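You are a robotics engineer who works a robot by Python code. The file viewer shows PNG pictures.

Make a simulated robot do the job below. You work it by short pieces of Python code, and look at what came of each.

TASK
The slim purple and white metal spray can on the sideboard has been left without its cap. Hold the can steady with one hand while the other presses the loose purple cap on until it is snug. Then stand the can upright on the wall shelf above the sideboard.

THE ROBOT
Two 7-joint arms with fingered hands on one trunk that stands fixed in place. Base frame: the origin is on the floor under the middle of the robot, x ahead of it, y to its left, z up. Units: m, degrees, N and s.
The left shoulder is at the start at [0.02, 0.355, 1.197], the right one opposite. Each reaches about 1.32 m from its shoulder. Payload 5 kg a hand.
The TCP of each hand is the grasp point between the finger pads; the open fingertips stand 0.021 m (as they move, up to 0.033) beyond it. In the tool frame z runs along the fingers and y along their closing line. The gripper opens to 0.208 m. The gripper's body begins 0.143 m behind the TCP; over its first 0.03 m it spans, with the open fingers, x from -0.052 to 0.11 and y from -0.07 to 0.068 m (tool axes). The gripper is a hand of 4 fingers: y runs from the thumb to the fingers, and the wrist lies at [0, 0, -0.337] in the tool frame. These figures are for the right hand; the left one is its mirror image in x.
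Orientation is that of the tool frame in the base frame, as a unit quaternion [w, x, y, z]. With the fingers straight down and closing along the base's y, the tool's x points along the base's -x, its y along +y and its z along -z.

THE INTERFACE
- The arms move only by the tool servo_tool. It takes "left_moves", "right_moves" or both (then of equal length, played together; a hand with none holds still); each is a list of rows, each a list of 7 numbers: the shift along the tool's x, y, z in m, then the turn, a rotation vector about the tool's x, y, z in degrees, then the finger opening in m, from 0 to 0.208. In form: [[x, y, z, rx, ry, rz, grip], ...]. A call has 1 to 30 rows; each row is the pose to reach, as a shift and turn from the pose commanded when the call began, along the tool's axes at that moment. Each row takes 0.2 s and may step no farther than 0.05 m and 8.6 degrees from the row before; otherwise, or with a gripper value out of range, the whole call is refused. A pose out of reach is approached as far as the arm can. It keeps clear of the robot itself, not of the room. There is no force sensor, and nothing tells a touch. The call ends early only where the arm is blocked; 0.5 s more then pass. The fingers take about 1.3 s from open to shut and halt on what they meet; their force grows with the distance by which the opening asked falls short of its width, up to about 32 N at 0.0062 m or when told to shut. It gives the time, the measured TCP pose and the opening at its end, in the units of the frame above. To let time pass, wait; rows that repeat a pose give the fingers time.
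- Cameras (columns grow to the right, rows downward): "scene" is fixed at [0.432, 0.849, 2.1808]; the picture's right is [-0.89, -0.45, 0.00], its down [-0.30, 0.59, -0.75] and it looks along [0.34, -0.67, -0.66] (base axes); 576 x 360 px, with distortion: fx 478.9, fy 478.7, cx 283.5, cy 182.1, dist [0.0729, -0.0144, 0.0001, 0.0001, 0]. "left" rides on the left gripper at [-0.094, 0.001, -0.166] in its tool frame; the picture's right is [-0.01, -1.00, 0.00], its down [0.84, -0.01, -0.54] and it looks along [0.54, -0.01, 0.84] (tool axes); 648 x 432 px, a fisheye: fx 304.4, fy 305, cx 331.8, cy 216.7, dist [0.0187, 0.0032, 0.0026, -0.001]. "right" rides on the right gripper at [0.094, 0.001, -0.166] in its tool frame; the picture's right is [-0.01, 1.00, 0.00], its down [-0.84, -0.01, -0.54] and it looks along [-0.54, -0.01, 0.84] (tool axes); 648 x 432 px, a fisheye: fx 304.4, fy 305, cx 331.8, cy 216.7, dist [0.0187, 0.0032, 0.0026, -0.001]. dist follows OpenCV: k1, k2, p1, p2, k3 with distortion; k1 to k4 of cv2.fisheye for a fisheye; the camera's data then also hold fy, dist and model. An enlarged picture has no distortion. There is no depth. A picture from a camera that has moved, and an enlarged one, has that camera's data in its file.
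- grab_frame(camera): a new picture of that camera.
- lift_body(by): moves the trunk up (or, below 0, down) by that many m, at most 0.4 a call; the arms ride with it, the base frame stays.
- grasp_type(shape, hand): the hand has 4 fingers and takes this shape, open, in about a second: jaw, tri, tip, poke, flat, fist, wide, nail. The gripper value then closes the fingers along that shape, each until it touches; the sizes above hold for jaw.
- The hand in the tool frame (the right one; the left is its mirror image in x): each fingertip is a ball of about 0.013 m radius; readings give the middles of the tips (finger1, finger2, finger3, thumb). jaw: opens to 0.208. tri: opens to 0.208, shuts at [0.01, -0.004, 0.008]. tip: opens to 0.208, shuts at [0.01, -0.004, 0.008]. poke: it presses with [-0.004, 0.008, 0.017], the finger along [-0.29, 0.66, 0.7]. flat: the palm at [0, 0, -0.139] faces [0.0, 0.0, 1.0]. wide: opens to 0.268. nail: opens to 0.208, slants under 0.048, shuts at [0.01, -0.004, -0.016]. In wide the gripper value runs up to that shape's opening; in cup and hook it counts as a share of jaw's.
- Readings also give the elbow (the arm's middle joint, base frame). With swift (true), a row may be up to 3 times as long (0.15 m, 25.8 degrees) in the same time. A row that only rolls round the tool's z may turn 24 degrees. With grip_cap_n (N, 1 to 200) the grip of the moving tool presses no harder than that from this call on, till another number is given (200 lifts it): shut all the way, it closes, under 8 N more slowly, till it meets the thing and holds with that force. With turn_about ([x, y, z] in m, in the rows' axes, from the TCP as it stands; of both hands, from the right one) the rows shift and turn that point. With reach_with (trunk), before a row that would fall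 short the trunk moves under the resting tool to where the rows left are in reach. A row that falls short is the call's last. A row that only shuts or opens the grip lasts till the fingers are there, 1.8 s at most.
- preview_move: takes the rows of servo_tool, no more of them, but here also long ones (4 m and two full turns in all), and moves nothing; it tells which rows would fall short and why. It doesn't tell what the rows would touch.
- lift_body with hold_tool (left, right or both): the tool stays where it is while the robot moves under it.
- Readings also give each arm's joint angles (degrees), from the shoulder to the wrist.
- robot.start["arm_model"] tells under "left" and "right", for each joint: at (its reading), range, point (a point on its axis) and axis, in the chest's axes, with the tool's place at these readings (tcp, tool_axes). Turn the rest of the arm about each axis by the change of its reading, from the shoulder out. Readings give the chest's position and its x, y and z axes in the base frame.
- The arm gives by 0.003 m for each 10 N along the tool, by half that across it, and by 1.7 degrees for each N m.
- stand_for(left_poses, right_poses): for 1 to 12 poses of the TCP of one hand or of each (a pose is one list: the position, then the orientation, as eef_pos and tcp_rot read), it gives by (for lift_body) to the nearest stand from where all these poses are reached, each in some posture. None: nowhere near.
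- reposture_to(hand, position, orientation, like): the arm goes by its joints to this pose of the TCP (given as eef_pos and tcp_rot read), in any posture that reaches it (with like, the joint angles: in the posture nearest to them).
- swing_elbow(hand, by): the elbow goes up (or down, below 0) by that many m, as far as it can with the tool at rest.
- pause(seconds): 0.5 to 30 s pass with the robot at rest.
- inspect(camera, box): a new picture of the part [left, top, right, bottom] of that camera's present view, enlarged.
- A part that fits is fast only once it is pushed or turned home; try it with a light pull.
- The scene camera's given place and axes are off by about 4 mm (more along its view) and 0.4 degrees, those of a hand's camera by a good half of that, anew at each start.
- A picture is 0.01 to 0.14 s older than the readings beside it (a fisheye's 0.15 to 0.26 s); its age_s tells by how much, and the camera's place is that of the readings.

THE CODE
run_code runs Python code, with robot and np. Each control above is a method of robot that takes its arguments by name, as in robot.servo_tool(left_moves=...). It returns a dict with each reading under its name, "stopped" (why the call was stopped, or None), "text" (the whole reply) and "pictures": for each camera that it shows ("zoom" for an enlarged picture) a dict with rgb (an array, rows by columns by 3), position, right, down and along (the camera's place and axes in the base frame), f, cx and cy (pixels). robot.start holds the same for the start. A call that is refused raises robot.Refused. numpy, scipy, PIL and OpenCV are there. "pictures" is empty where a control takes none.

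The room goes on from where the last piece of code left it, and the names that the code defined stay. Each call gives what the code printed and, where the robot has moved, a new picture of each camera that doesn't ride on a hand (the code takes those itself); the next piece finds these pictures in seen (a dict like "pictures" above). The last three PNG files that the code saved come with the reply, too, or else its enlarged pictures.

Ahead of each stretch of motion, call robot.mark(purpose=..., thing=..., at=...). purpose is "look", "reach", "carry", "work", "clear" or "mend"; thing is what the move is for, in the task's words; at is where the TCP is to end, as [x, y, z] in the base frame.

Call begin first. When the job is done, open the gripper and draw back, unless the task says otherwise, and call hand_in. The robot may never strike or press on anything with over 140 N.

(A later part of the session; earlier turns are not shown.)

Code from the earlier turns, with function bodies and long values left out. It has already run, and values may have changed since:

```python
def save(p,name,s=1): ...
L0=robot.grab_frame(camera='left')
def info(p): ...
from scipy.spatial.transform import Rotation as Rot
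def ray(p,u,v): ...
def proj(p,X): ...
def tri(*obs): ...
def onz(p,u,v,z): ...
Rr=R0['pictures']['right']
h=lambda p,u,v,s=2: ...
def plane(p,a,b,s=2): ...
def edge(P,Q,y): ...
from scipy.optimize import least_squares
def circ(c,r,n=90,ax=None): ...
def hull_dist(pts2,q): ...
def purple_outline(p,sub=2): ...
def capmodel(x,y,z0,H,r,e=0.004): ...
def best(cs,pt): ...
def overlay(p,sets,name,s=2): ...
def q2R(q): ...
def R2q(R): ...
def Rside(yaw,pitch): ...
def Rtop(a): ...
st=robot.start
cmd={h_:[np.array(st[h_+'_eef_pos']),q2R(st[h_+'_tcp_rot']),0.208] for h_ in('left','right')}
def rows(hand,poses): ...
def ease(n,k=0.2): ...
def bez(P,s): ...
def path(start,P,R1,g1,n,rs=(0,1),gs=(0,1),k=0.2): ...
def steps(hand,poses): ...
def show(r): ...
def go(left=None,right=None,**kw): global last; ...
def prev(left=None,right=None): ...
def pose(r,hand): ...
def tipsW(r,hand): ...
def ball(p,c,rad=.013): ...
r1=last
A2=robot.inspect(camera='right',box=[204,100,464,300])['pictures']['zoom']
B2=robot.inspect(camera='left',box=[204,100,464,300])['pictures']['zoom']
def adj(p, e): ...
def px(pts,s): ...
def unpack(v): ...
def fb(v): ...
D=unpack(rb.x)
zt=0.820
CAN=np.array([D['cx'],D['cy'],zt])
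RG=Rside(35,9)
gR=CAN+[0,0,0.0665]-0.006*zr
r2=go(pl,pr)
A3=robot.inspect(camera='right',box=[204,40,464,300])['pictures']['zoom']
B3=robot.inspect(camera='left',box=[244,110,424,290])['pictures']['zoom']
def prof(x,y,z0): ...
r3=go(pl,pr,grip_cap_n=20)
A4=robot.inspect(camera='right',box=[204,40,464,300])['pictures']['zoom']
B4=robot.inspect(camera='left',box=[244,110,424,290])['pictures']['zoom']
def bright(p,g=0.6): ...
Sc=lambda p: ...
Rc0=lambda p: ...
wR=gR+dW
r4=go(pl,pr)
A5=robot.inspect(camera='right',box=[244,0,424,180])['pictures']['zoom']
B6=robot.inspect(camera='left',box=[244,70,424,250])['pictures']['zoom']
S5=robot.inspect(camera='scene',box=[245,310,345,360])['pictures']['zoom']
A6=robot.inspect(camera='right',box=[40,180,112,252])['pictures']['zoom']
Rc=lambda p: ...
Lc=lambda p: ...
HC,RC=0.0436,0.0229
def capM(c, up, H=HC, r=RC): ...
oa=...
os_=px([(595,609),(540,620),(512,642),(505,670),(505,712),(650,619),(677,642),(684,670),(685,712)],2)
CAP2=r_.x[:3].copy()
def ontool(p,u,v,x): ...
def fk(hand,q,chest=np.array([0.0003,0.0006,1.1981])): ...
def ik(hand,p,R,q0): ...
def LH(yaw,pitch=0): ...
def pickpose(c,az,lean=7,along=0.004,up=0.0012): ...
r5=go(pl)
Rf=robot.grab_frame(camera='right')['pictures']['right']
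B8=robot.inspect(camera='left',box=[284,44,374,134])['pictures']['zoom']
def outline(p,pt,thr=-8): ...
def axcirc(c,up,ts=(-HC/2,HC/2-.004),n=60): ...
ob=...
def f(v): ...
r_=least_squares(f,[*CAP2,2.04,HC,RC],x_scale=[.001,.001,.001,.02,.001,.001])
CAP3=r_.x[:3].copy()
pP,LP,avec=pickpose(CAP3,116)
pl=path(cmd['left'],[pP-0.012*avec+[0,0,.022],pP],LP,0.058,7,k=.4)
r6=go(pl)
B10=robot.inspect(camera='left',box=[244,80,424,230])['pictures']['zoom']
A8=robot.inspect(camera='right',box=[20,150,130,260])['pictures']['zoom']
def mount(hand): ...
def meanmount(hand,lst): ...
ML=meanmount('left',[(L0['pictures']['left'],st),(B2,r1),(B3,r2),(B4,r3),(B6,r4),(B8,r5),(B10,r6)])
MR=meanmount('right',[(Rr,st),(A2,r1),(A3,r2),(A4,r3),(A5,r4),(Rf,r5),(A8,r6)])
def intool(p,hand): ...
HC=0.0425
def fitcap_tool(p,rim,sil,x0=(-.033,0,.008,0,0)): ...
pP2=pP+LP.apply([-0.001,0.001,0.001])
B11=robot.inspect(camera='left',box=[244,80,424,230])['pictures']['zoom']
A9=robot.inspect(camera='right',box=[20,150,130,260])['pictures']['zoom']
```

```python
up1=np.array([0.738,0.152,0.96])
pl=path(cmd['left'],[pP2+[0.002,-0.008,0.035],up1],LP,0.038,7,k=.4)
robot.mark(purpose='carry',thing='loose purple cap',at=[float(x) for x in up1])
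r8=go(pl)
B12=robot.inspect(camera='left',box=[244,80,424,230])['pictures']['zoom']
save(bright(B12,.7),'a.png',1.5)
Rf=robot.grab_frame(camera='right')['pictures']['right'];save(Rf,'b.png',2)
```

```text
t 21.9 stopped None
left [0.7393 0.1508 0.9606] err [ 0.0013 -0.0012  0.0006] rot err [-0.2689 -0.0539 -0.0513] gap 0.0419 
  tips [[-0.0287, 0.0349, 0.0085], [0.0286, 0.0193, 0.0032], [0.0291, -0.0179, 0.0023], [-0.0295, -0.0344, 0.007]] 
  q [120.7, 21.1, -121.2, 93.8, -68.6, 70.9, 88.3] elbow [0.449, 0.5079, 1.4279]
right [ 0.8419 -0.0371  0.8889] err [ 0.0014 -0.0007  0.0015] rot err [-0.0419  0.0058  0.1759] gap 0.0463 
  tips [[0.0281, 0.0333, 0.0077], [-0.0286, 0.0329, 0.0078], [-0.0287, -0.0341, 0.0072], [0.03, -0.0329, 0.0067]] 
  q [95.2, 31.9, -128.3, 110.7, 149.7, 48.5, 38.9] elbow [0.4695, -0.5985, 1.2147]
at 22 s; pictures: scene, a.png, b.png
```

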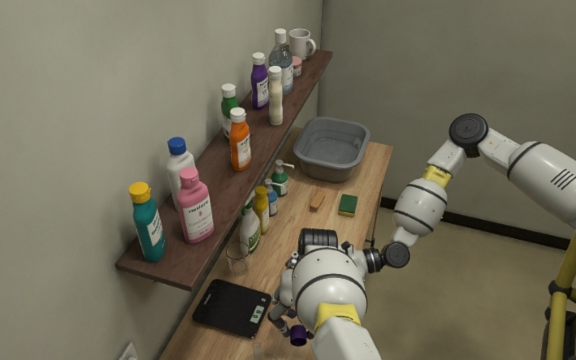

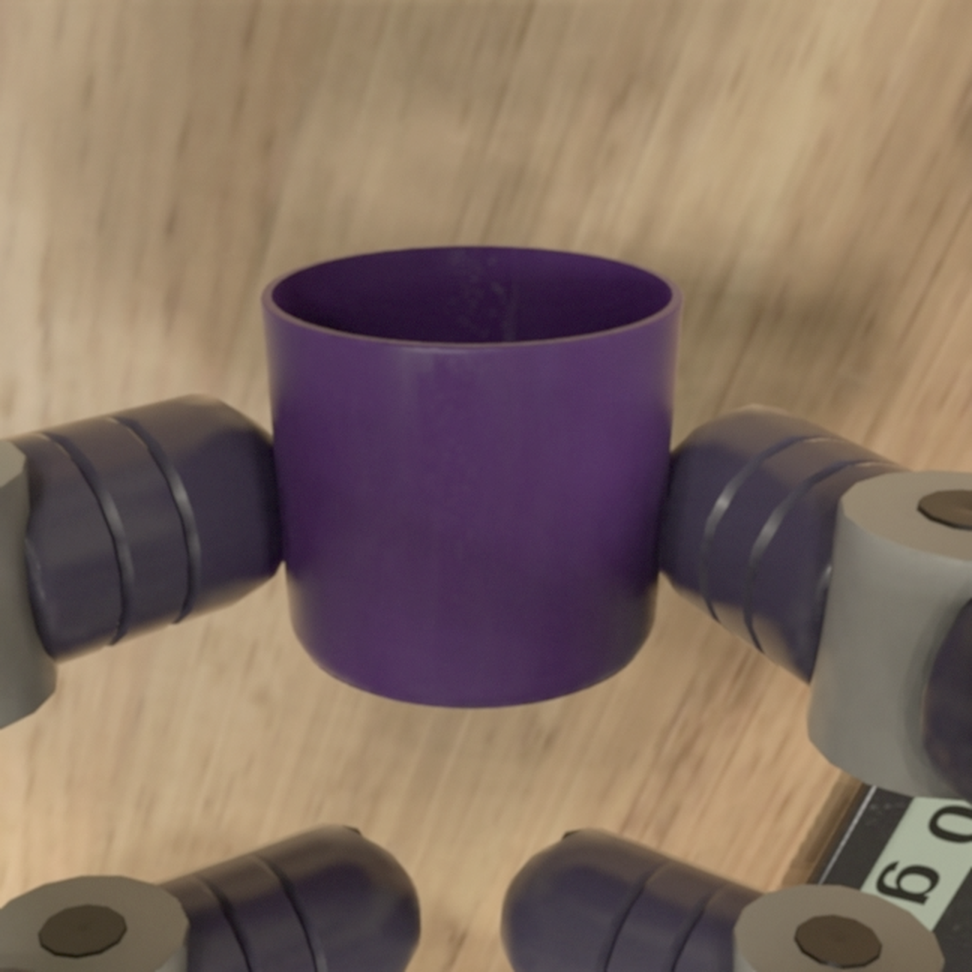

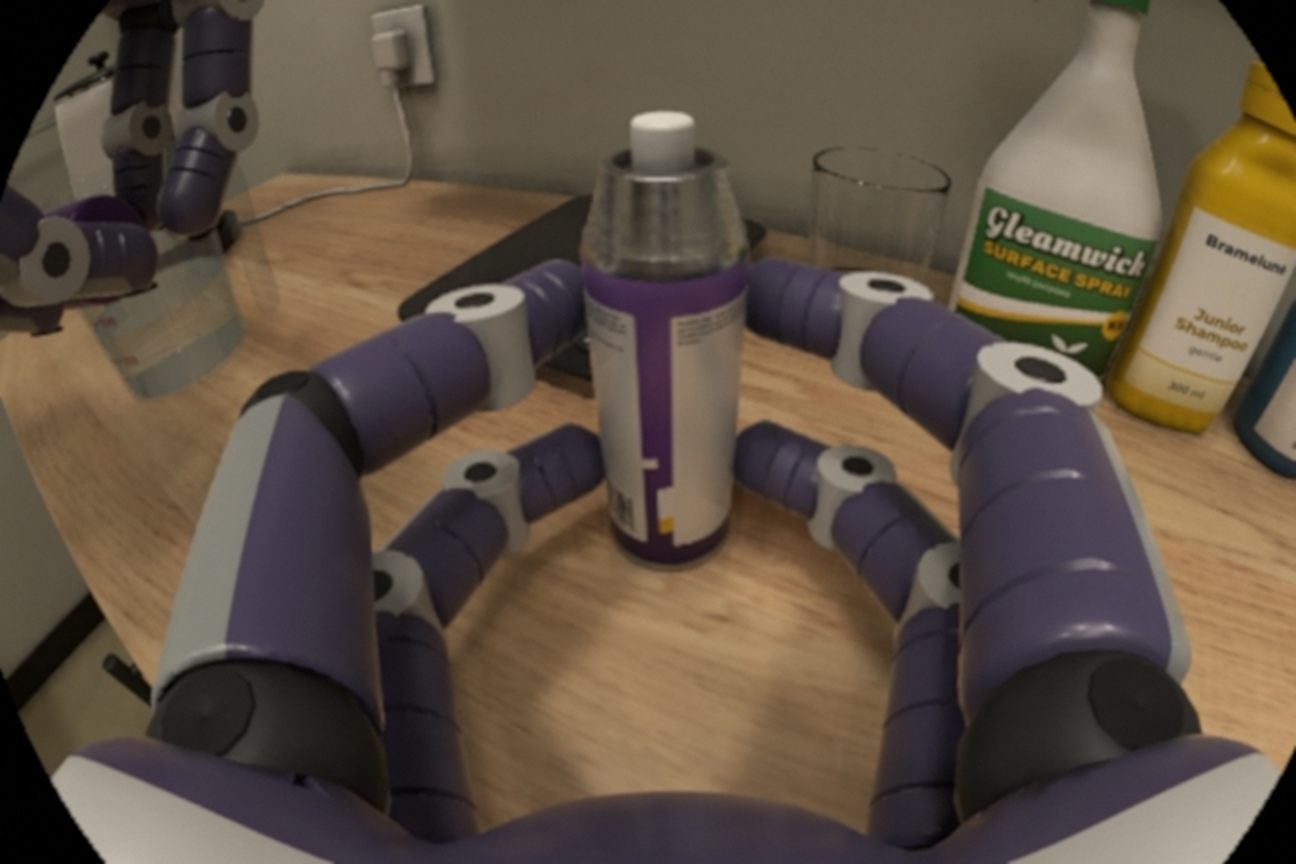

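```python
RC=0.0231
vc=fitcap_tool(B12,[(262,299),(683,297),(472,246),(472,349),(350,259),(595,259),(350,339),(595,338)],[(276,430),(289,600),(672,430),(657,600),(474,708),(340,682),(605,682)])
capmid=vc[:3];capup=np.array([1,vc[3],vc[4]]);capup/=np.linalg.norm(capup);caprim=capmid-capup*HC/2
print('rim in tool',caprim)
# can in the right tool frame
A10=robot.inspect(camera='right',box=[204,40,464,300])['pictures']['zoom']
P_,R_=pose(r8,'right');TA=intool(A10,'right')
def fitcan_tool(T):
    up0=RG.inv().apply([0,0,1]);b0=RG.inv().apply(CAN-gR)
    def f(v):
        up=up0+np.array([0,v[3],v[4]]);up/=np.linalg.norm(up);b=v[:3]
        return np.r_[hull_dist(proj(T,circ(b+up*.001,.0232,120,ax=up)),px(CB,1.5)),hull_dist(proj(T,circ(b+up*.119,.0232,120,ax=up)),px(CT,1.5)),proj(T,b+up*.1536)[0]-px(CN,1.5)]
    r=least_squares(f,[*b0,0,0],x_scale=[.001]*3+[.02]*2);up=up0+np.array([0,r.x[3],r.x[4]]);print(b0,r.x[:3],np.degrees(r.x[3:]),np.round(r.fun,1));return r.x[:3],up/np.linalg.norm(up)
save(A10,'a.png',1.5)
```

```text
cap middle in tool [-0.0319 -0.0001  0.0086] tilt deg [-0.9186  0.1593] [ 2.1  1.7  0.8  0.7 -1.2 -1.6  0.3 -0.1  0.5  0.3  1.8 -0.3 -2.  -0.3
 -0.6]
rim in tool [-0.0531  0.0003  0.0086]
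at 22 s; pictures: a.png
```

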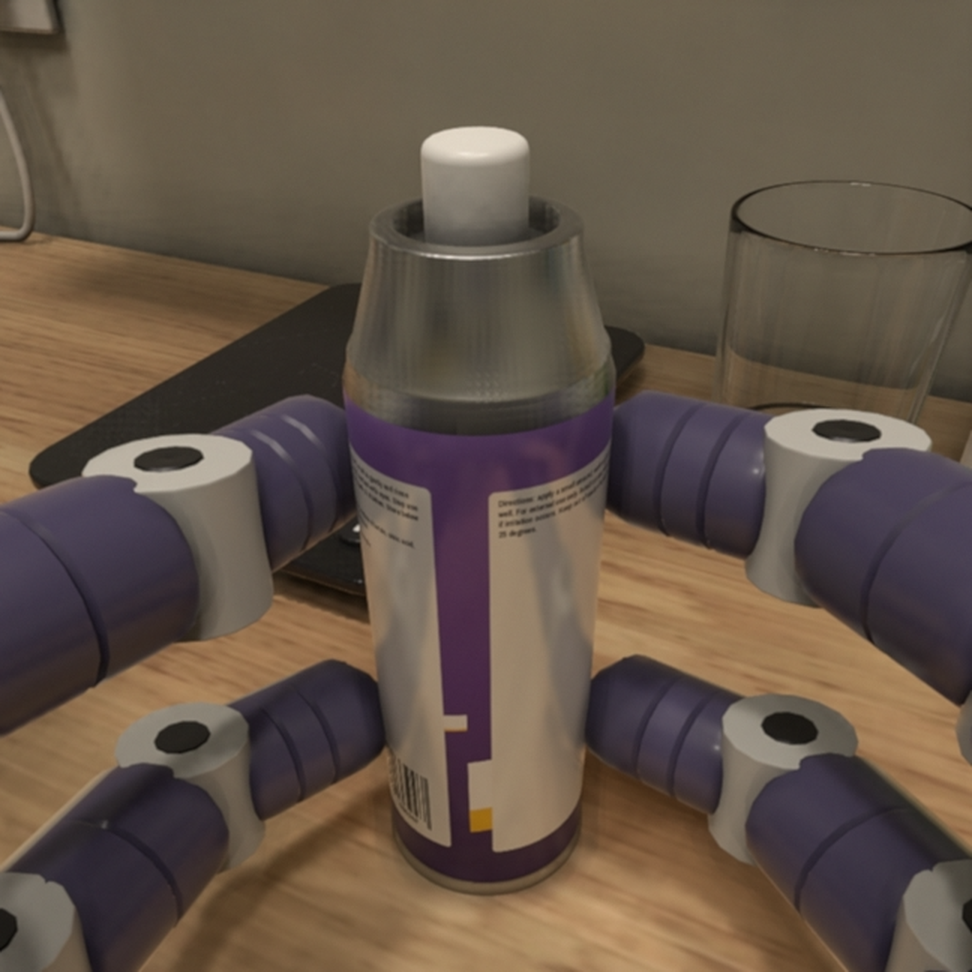

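```python
CB=[(488,895),(392,825),(582,825)];CT=[(480,436),(343,375),(616,375)];CN=(475,140)
canb,canup=fitcan_tool(TA)
print('can base world',wR+RG.apply(canb),'up',RG.apply(canup))
CANW=wR+RG.apply(canb+canup*0.119);print(CANW)
RG2=Rside(72,9)
piv=np.array([CANW[0],CANW[1],wR[2]])
n=18
pr=[]
for s in ease(n-3,.35):
    Rz=Rot.from_euler('z',37*s,degrees=True);pr.append((piv+Rz.apply(wR-piv)+[0,0,0.003*np.sin(np.pi*s)-0.0005*s],Rz*RG,0.03))
pr+=[pr[-1]]*3
LHh=Rside(-48,0)
LHh=Rot.align_vectors([[0,0,1]],[LHh.apply(capup)])[0]*LHh
hovL=np.array([CANW[0],CANW[1],0.9865])-LHh.apply(caprim)
pl=path(cmd['left'],[[0.755,0.12,1.05],[0.81,0.01,1.06],hovL],LHh,0.038,n,k=.3,rs=(0.02,.95))
print(hovL,steps('left',pl),steps('right',pr))
for p,R,g in pl[::2]+pl[-1:]:
    cam=p+R.apply([-.11,0,-.166]);w=p+R.apply([0,0,-.337]);print(p,'rim',p+R.apply(caprim),'cam',cam,'wrist',w)
prev(pl,pr)
```

```text
[-0.0657  0.      0.0164] [-0.067  -0.0001  0.0156] [-0.0006 -0.3518] [-0.4  1.9  1.9  0.4 -0.9 -0.8  0.   0.3]
can base world [ 0.8445 -0.0335  0.8188] up [-0.005  -0.0035  1.    ]
[ 0.8439 -0.0339  0.9378]
[ 0.8376 -0.0278  1.0396] (np.float64(0.017960882074692697), np.float64(7.232407077772604)) (np.float64(0.000730190094450598), np.float64(3.503155996393153))
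[0.7386 0.1509 0.9629] rim [0.716  0.1991 0.9543] cam [0.6722 0.2409 1.1276] wrist [0.7016 0.1329 1.2974]
[0.742  0.1444 0.9773] rim [0.7196 0.1914 0.9634] cam [0.6666 0.2477 1.1299] wrist [0.6877 0.1551 1.3097]
[0.7502 0.1285 1.0006] rim [0.7293 0.1718 0.9764] cam [0.6585 0.2551 1.1239] wrist [0.6607 0.1959 1.3184]
[0.7632 0.1034 1.0227] rim [0.7454 0.1399 0.9873] cam [0.6557 0.2504 1.1033] wrist [0.6328 0.234  1.3046]
[0.7784 0.0746 1.0376] rim [0.7652 0.1021 0.9933] cam [0.6608 0.2319 1.0706] wrist [0.6119 0.2579 1.2662]
[0.7948 0.0438 1.0461] rim [0.7874 0.0609 0.9956] cam [0.6734 0.2008 1.0294] wrist [0.5994 0.2663 1.2071]
[0.8123 0.0126 1.0485] rim [0.8115 0.0183 0.9949] cam [0.6935 0.1585 0.9832] wrist [0.5968 0.2579 1.1319]
[ 0.8274 -0.0125  1.0453] rim [ 0.8322 -0.0163  0.9918] cam [0.7155 0.1168 0.9432] wrist [0.603  0.2384 1.0611]
[ 0.836  -0.0255  1.0408] rim [ 0.8422 -0.0315  0.9877] cam [0.7264 0.0989 0.9304] wrist [0.6105 0.225  1.0399]
[ 0.8376 -0.0278  1.0396] rim [ 0.8439 -0.0339  0.9865] cam [0.7281 0.0965 0.9292] wrist [0.6122 0.2227 1.0387]
every row is in reach
left fingertips at the last pose, as now bent (base frame): [[0.819, -0.057, 1.01], [0.826, -0.044, 1.069], [0.854, -0.019, 1.069], [0.869, -0.011, 1.012]]
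right fingertips at the last pose, as now bent (base frame): [[0.879, -0.037, 0.916], [0.876, -0.046, 0.858], [0.812, -0.025, 0.858], [0.816, -0.017, 0.917]]
at 22 s; pictures: scene
```

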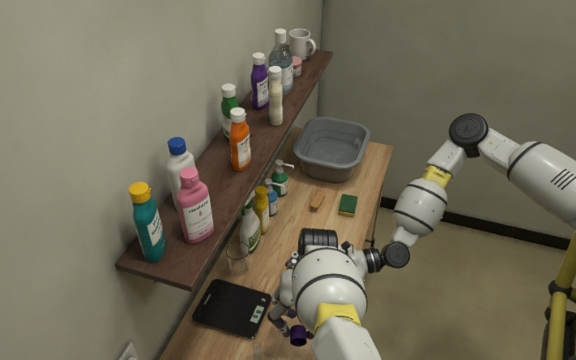

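```python
robot.mark(purpose='carry',thing='loose purple cap onto the spray can',at=[float(x) for x in hovL])
r9=go(pl,pr)
A11=robot.inspect(camera='right',box=[244,0,424,180])['pictures']['zoom']
B13=robot.inspect(camera='left',box=[234,0,434,210])['pictures']['zoom']
save(bright(A11,.7),'a.png',1.5);save(bright(B13,.7),'b.png',1.5)
Lf=robot.grab_frame(camera='left')['pictures']['left'];save(Lf,'c.png',2)
```

```text
t 26.6 stopped None
left [ 0.8378 -0.0275  1.0399] err [0.0002 0.0003 0.0003] rot err [-0.0176 -0.1318 -0.2714] gap 0.0416 
  tips [[-0.029, 0.0326, 0.0068], [0.0295, 0.0239, 0.0049], [0.0292, -0.0231, 0.0042], [-0.0287, -0.0353, 0.0081]] 
  q [49.2, 33.4, -57.2, 109.2, -160.5, 20.7, 127.5] elbow [0.3705, 0.6114, 0.926]
right [ 0.8452 -0.0388  0.8873] err [ 0.0025 -0.0008  0.0004] rot err [-0.2258  0.0478 -0.1763] gap 0.0463 
  tips [[0.0281, 0.0333, 0.0077], [-0.0286, 0.0329, 0.0078], [-0.0287, -0.0341, 0.0072], [0.03, -0.0329, 0.0067]] 
  q [94.7, 34.5, -128.4, 86.6, 52.1, 33.7, 125.8] elbow [0.4587, -0.6218, 1.2137]
at 27 s; pictures: scene, a.png, b.png, c.png
```

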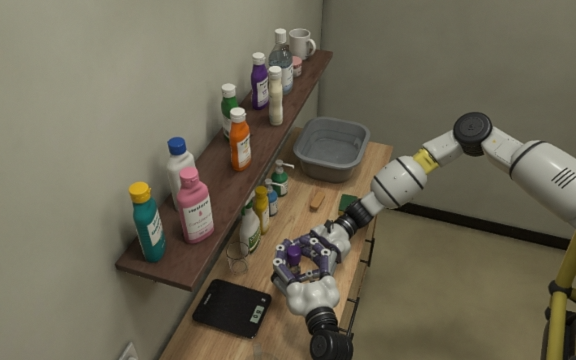

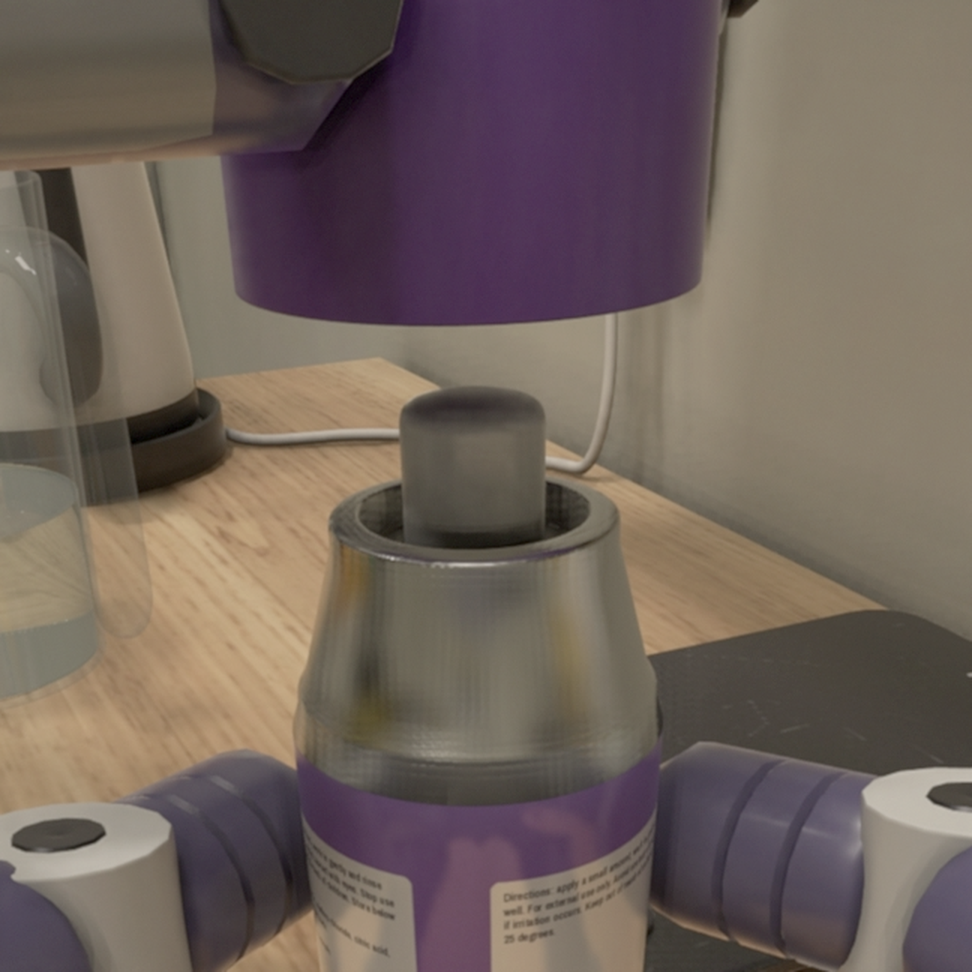

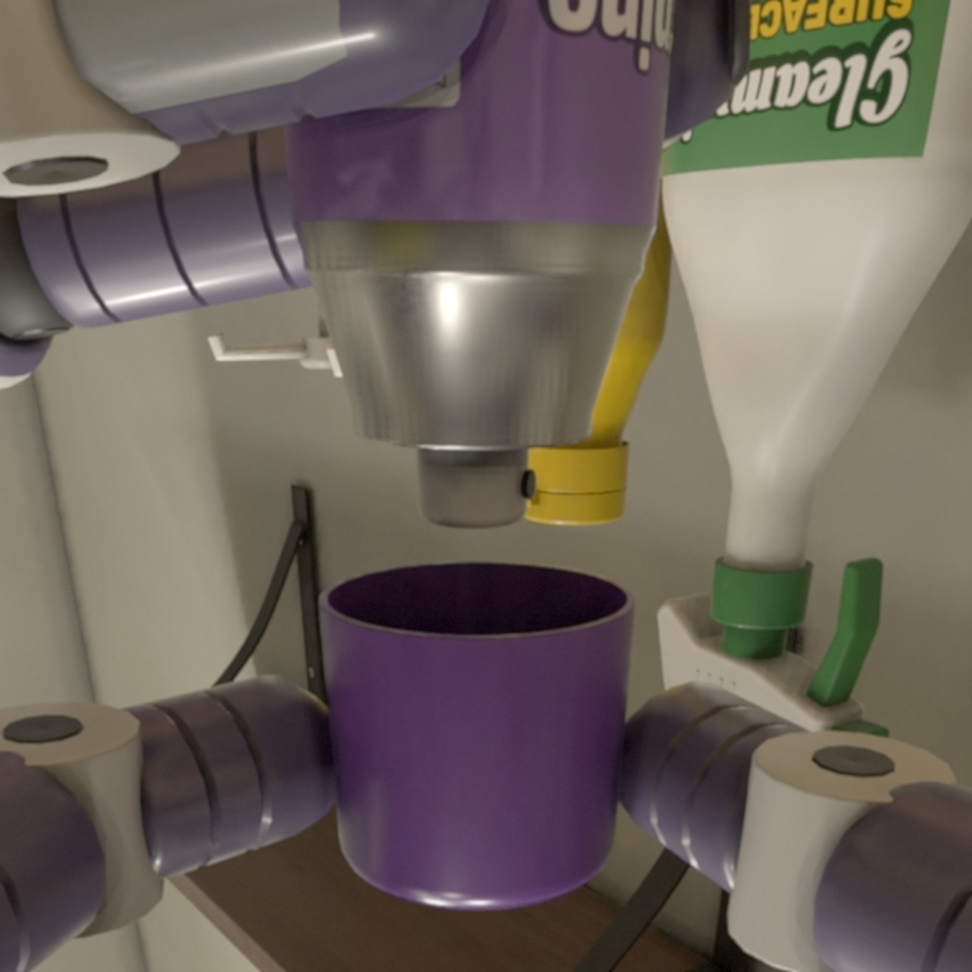

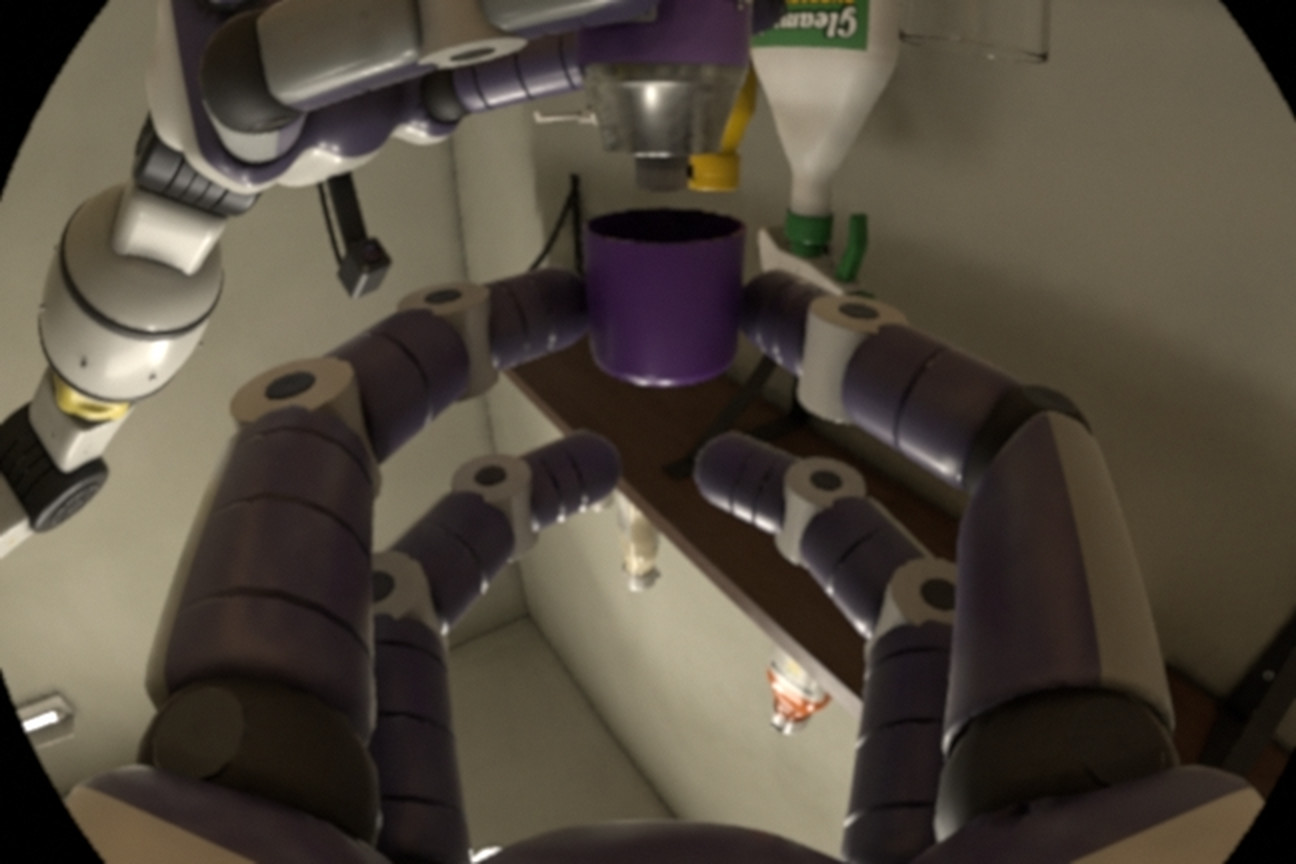

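```python
def world(p,hand,P_,R_):
    T=intool(p,hand);q=dict(T);q['position']=P_+R_.apply(T['position'])
    for k in('right','down','along'):q[k]=R_.apply(T[k])
    return q
WA=world(A11,'right',*cmd['right'][:2]);WB=world(B13,'left',*cmd['left'][:2])
def U(a,b): u=np.array([a,b,1.]);return u/np.linalg.norm(u)
def f(v):
    cr=v[0:3];cu=U(*v[3:5]);nb=v[5:8];nu=U(*v[8:10]);rk,rc,Hn,rn=v[10:14];e=v[14:20]
    A=WA;B=adj(WB,e)
    rim=circ(cr,rk,180,ax=cu);M=capM(cr+cu*HC/2,cu,H=HC,r=rk)
    sh=circ(nb,rc,180,ax=nu);body=np.vstack([sh,circ(nb-nu*.118,rc,180,ax=nu)]);nz=np.vstack([circ(nb+nu*(Hn-.0015),rn,90,ax=nu),circ(nb+nu*Hn,rn-.0015,90,ax=nu),circ(nb+nu*.02,rn,90,ax=nu)])
    o=[hull_dist(proj(A,rim),px([(236,288),(701,280),(470,325),(330,318),(610,314)],1.5)),hull_dist(proj(A,M),px([(221,165),(719,60)],1.5)),
       hull_dist(proj(A,sh),px([(480,806),(293,722),(663,720),(360,791),(600,787)],1.5)),hull_dist(proj(A,nz),px([(401,430),(545,430),(473,386)],1.5)),
       hull_dist(proj(B,rim),px([(319,602),(635,604),(477,562),(477,637),(390,569),(565,570),(390,630),(565,631)],1.5)),hull_dist(proj(B,M),px([(337,820),(617,820),(477,909)],1.5)),
       hull_dist(proj(B,body),px([(296,215),(656,218),(288,135),(668,100)],1.5)),[np.mean(proj(B,sh[np.argsort(np.linalg.norm(sh-B['position'],axis=1))[:2]])[:,1])-px((476,221),1.5)[1]],hull_dist(proj(B,nz),px([(420,500),(525,505),(472,528)],1.5)),
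       hull_dist(proj(TAw,circ(nb-nu*.118,rc,120,ax=nu)),px(CB,1.5)),
       e/np.r_[[.0015]*3,[np.radians(.3)]*3],[(rk-.0231)/.0003,(rc-.0232)/.0003]]
    return np.concatenate(o)
TAw=world(A10,'right',*cmd['right'][:2])
r_=least_squares(f,[*CANW[:2],.9865,0,0,*CANW,0,0,.0231,.0232,.0346,.0078,0,0,0,0,0,0],x_scale=.001);v=r_.x
print('cap rim',v[:3],'tilt',np.degrees(v[3:5]));print('can shoulder',v[5:8],'tilt',np.degrees(v[8:10]));print(v[10:14],v[14:17],np.degrees(v[17:]));print(np.round(r_.fun,1))
fitv=v.copy()
```

```text
cap rim [ 0.8435 -0.0344  0.9832] tilt [ 0.138  -0.0031]
can shoulder [ 0.8436 -0.035   0.9376] tilt [-0.1934 -0.8038]
[0.0233 0.0231 0.0351 0.0077] [-0.0009 -0.0012 -0.0029] [ 0.2461  0.0327 -0.2528]
[-0.2  0.1  0.3 -1.1  0.3 -0.1 -0.5 -0.8 -0.6 -1.   0.3  1.   0.4  0.2
 -0.3  1.5  1.3  0.5 -0.2  0.  -0.5 -0.5  0.1 -0.2 -0.3 -0.7 -1.3 -0.9
  0.8  0.5 -0.3 -0.5 -0.3  0.4 -0.4  2.   2.3 -0.6 -0.8 -1.9  0.8  0.1
 -0.8  0.7 -0.4]
at 27 s; pictures: none, as the robot has not moved
```

```python
tgt=hovL+[0.0001,-0.0006,-0.038]
pl=path(cmd['left'],[hovL+[0.0001,-0.0008,-0.01],tgt],LHh,0.038,7,k=.4)
robot.mark(purpose='work',thing='loose purple cap onto the spray can',at=[float(x) for x in tgt])
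r10=go(pl)
def views(tag=''):
    global A,B
    A=robot.inspect(camera='right',box=[244,10,424,190])['pictures']['zoom']
    B=robot.inspect(camera='left',box=[244,50,424,230])['pictures']['zoom']
    save(bright(A,.7),'a.png',1.5);save(bright(B,.7),'b.png',1.5)
views()
```

```text
t 28.5 stopped None
left [ 0.838  -0.0295  1.0025] err [ 0.0003 -0.0011  0.0009] rot err [-0.0518 -0.2065 -0.0908] gap 0.0389 
  tips [[-0.0291, 0.0337, 0.0077], [0.0289, 0.0237, 0.0069], [0.0289, -0.0231, 0.0056], [-0.0295, -0.0334, 0.009]] 
  q [41.5, 29.9, -50.8, 107.6, -153.1, 20.1, 112.9] elbow [0.3421, 0.5847, 0.8737]
right [ 0.8453 -0.0388  0.8872] err [ 0.0026 -0.0008  0.0003] rot err [-0.1116  0.0389 -0.065 ] gap 0.0461 
  tips [[0.0281, 0.0333, 0.0077], [-0.0286, 0.0329, 0.0078], [-0.0287, -0.0341, 0.0072], [0.03, -0.0329, 0.0067]] 
  q [94.7, 34.5, -128.4, 86.6, 52.2, 33.7, 125.8] elbow [0.4565, -0.6197, 1.2106]
at 29 s; pictures: scene, a.png, b.png
```

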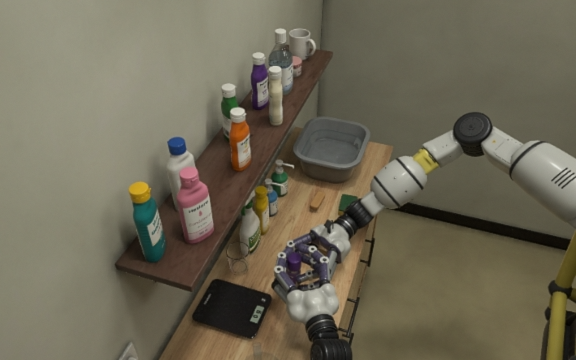

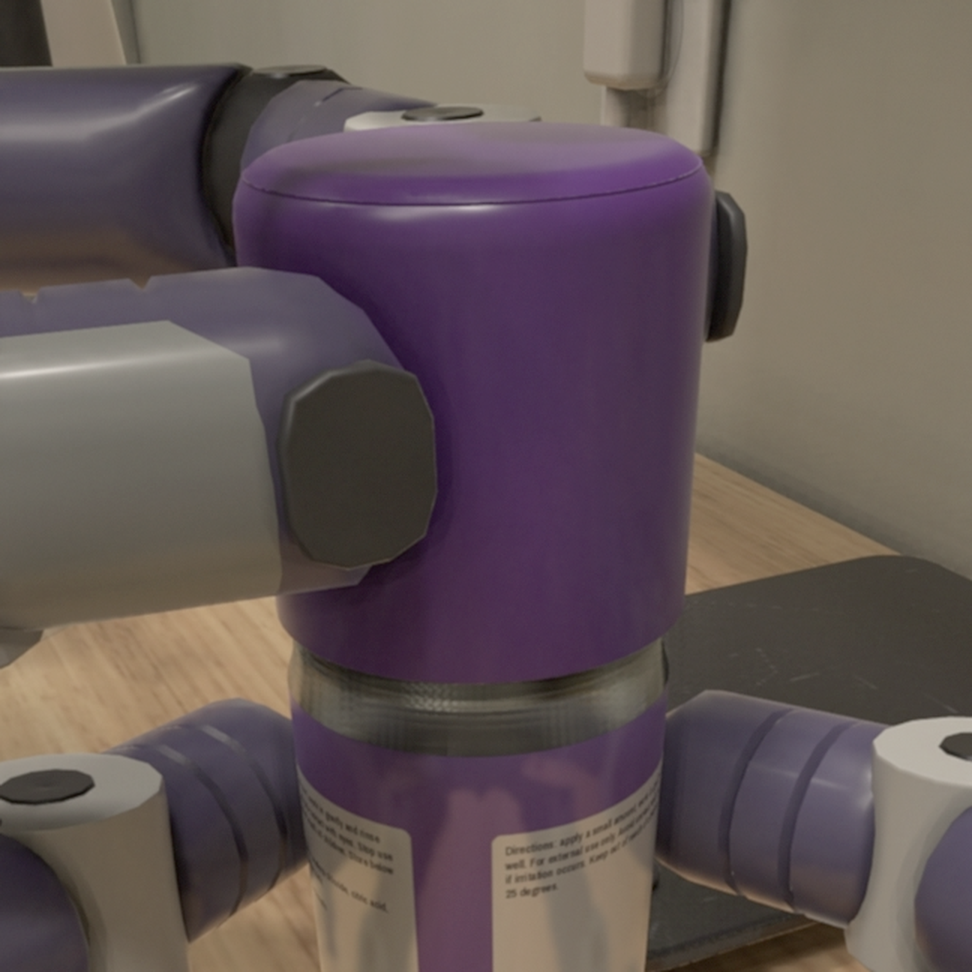

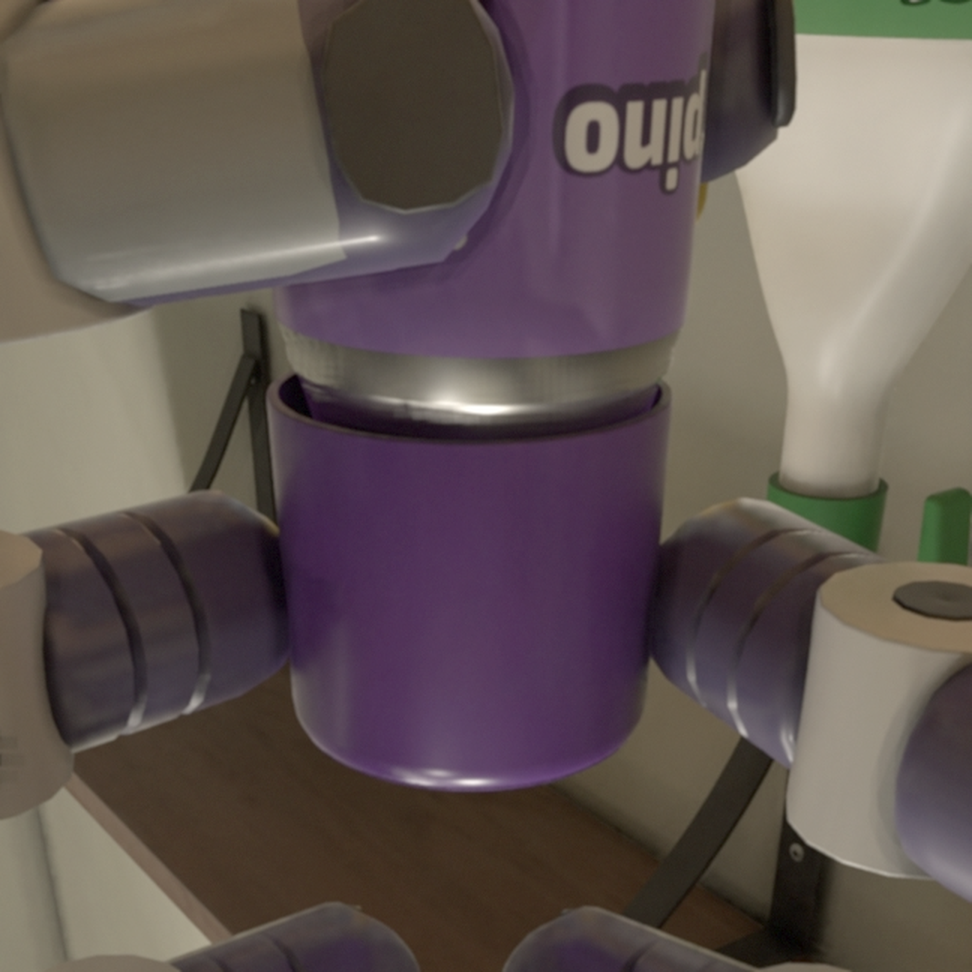

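```python
base=tgt+LHh.apply([0,-0.001,0.0002])
pl=[(base+[0,0,-d],LHh,g) for d,g in[(0.0005,.034),(0.002,.030),(0.004,.030),(0.006,.030),(0.008,.030),(0.010,.030),(0.012,.030)]]
robot.mark(purpose='work',thing='press the purple cap onto the spray can',at=[float(x) for x in pl[-1][0]])
r11=go(pl,grip_cap_n=28)
views()
```

```text
t 30.4 stopped None
left [ 0.8384 -0.0282  0.996 ] err [-0.0002 -0.0003  0.0064] rot err [-0.289  -0.5424 -0.349 ] gap 0.0335 
  tips [[-0.0287, 0.0326, 0.0079], [0.0291, 0.0108, 0.0023], [0.029, -0.0101, 0.0021], [-0.0285, -0.0326, 0.0091]] 
  q [37.7, 27.2, -46.1, 107.1, -146.3, 21.0, 102.0] elbow [0.3262, 0.5643, 0.8444]
right [ 0.8449 -0.0392  0.8872] err [ 0.0022 -0.0012  0.0003] rot err [-0.1116  0.0389 -0.065 ] gap 0.0461 
  tips [[0.0281, 0.0333, 0.0077], [-0.0286, 0.0329, 0.0078], [-0.0289, -0.0334, 0.0069], [0.03, -0.0329, 0.0067]] 
  q [94.7, 34.5, -128.4, 86.6, 52.1, 33.8, 125.8] elbow [0.4565, -0.6197, 1.2106]
at 30 s; pictures: scene, a.png, b.png
```

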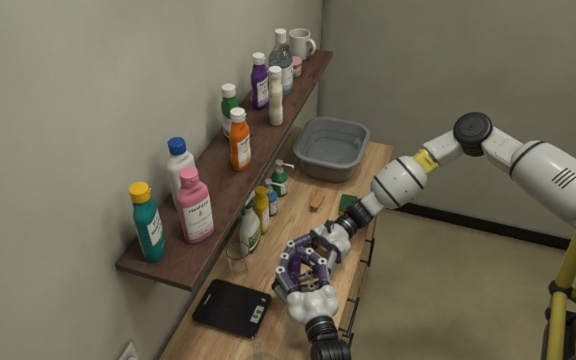

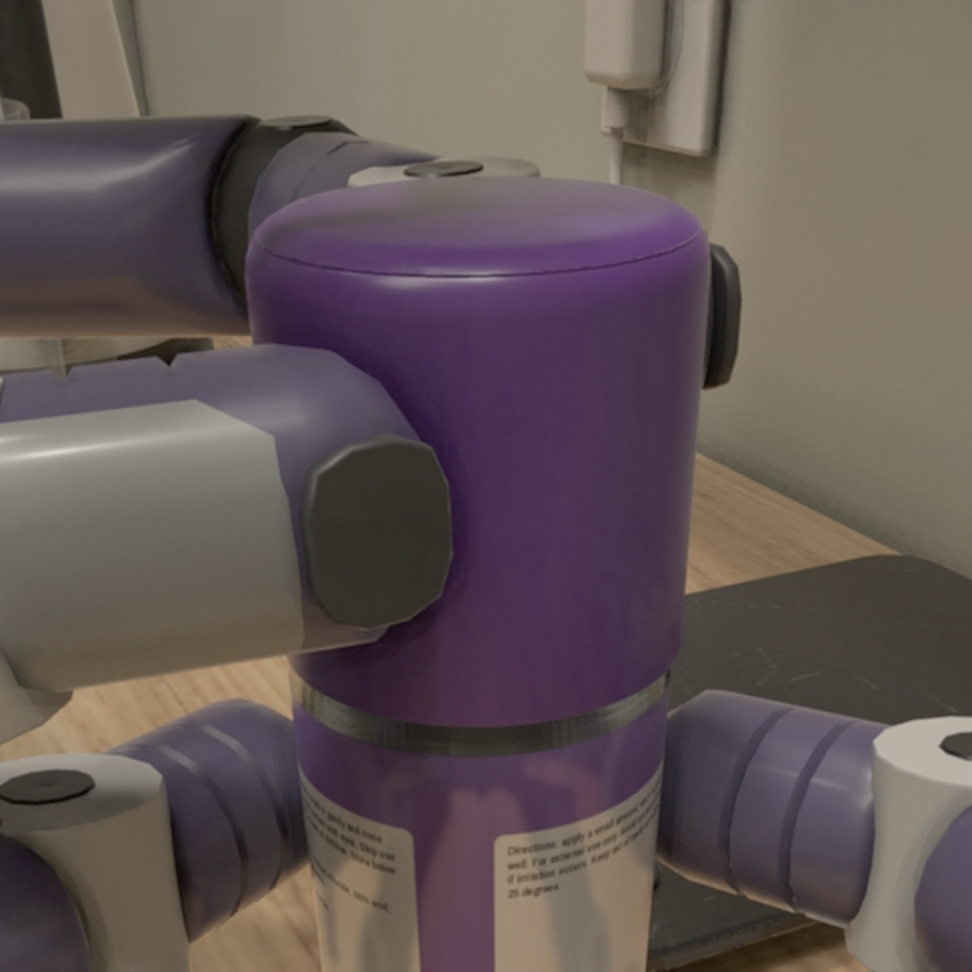

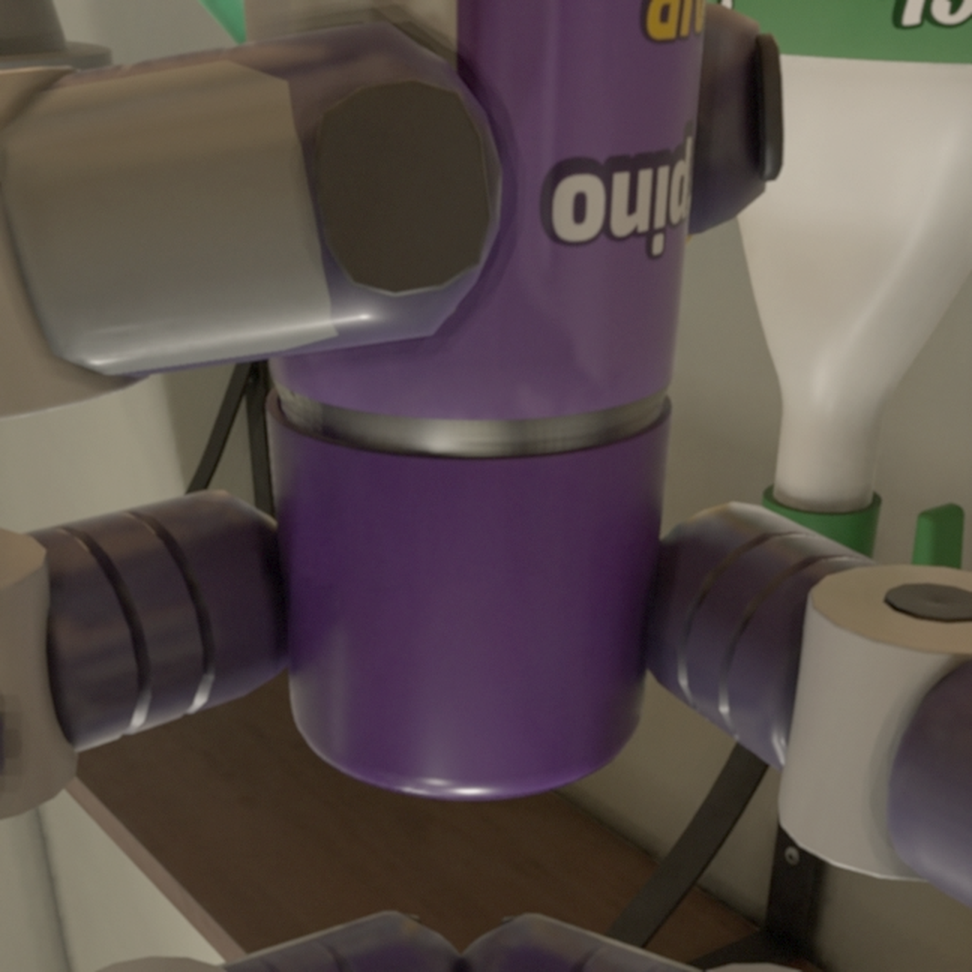

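```python
pl=[(base+[0,0,-d],LHh,g) for d,g in[(0.0135,.026),(0.015,.026),(0.0165,.026)]]
robot.mark(purpose='work',thing='press the purple cap onto the spray can',at=[float(x) for x in pl[-1][0]])
r12=go(pl,grip_cap_n=200)
views()
```

```text
t 31.5 stopped None
left [ 0.8392 -0.0291  0.9953] err [ 0.0006 -0.0012  0.0102] rot err [-0.6117 -0.667  -0.0967] gap 0.0332 
  tips [[-0.0287, 0.0326, 0.0079], [0.0294, 0.0097, 0.0003], [0.029, -0.0098, 0.0003], [-0.0291, -0.0314, 0.0083]] 
  q [37.5, 27.2, -46.0, 107.0, -146.2, 20.6, 101.9] elbow [0.3245, 0.5625, 0.8428]
right [ 0.8447 -0.039   0.8872] err [ 0.002  -0.001   0.0003] rot err [-0.2937  0.0144 -0.0109] gap 0.0461 
  tips [[0.0281, 0.0333, 0.0077], [-0.0286, 0.0329, 0.0078], [-0.0289, -0.0334, 0.0069], [0.03, -0.0329, 0.0067]] 
  q [94.8, 34.5, -128.4, 86.6, 52.1, 33.7, 125.8] elbow [0.4565, -0.6197, 1.2106]
at 32 s; pictures: scene, a.png, b.png
```

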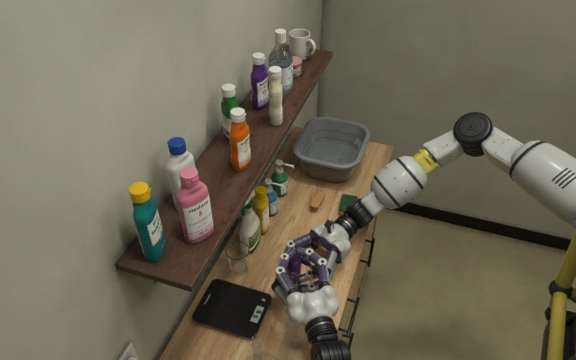

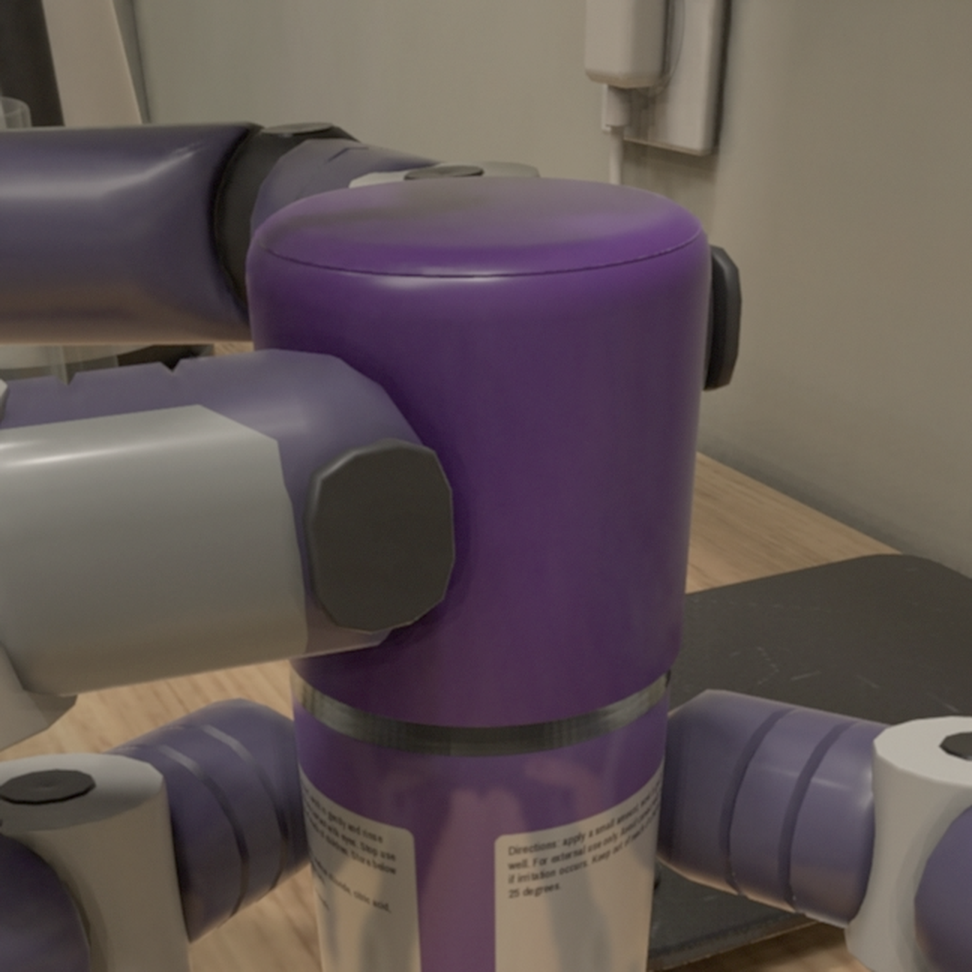

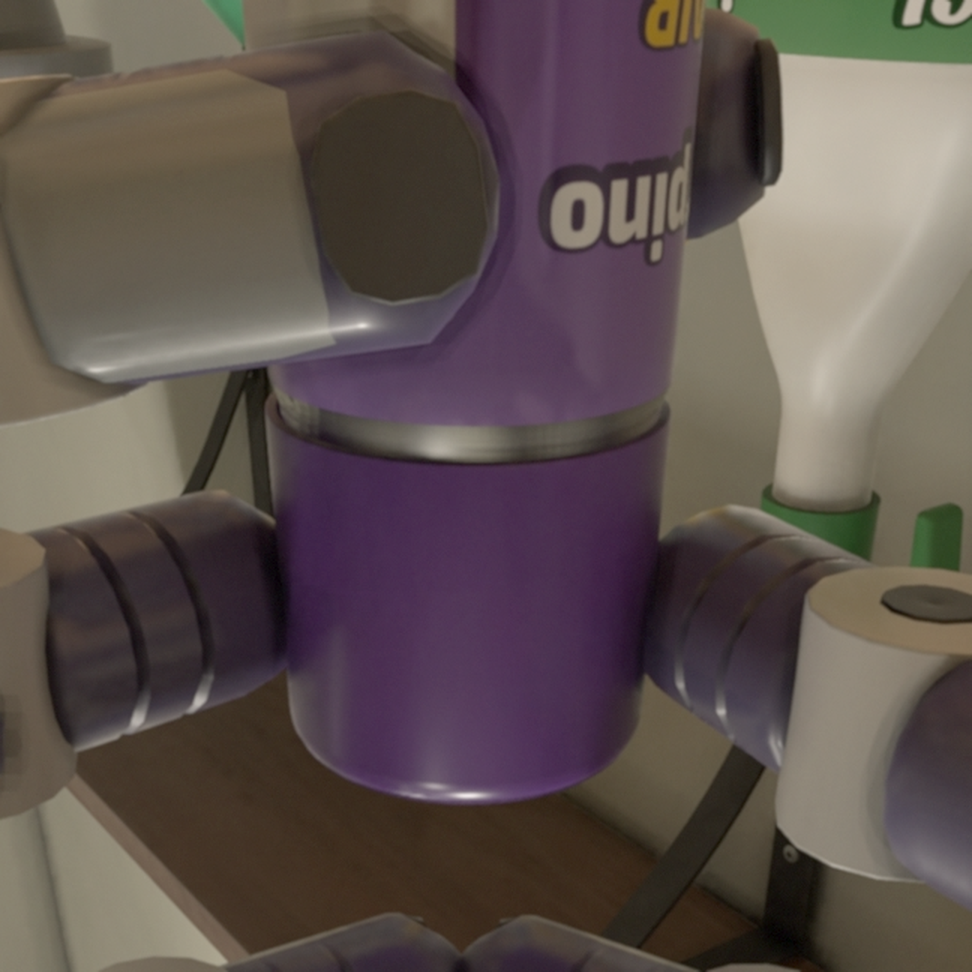

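```python
Apress=A
pl=[(base+[0,0,-d],LHh,.030) for d in(0.013,0.009,0.006,0.004)]
robot.mark(purpose='work',thing='try the purple cap with a light pull',at=[float(x) for x in pl[-1][0]])
r13=go(pl,grip_cap_n=25)
views()
```

```text
t 32.8 stopped None
left [ 0.8383 -0.0274  0.998 ] err [-0.0003  0.0005  0.0004] rot err [-0.0176 -0.1318 -0.2714] gap 0.0322 
  tips [[-0.029, 0.0338, 0.0091], [0.0285, 0.0119, 0.0017], [0.0294, -0.0109, 0.0019], [-0.0288, -0.0334, 0.0088]] 
  q [37.8, 27.2, -45.8, 107.4, -145.8, 22.1, 101.7] elbow [0.3255, 0.5644, 0.8449]
right [ 0.8449 -0.0392  0.8873] err [ 0.0022 -0.0012  0.0004] rot err [-0.0331 -0.1958  0.0642] gap 0.0461 
  tips [[0.0281, 0.0333, 0.0077], [-0.0286, 0.0329, 0.0078], [-0.0289, -0.0334, 0.0069], [0.03, -0.0329, 0.0067]] 
  q [94.6, 34.5, -128.3, 86.5, 52.0, 34.0, 125.7] elbow [0.4585, -0.6208, 1.2106]
at 33 s; pictures: scene, a.png, b.png
```

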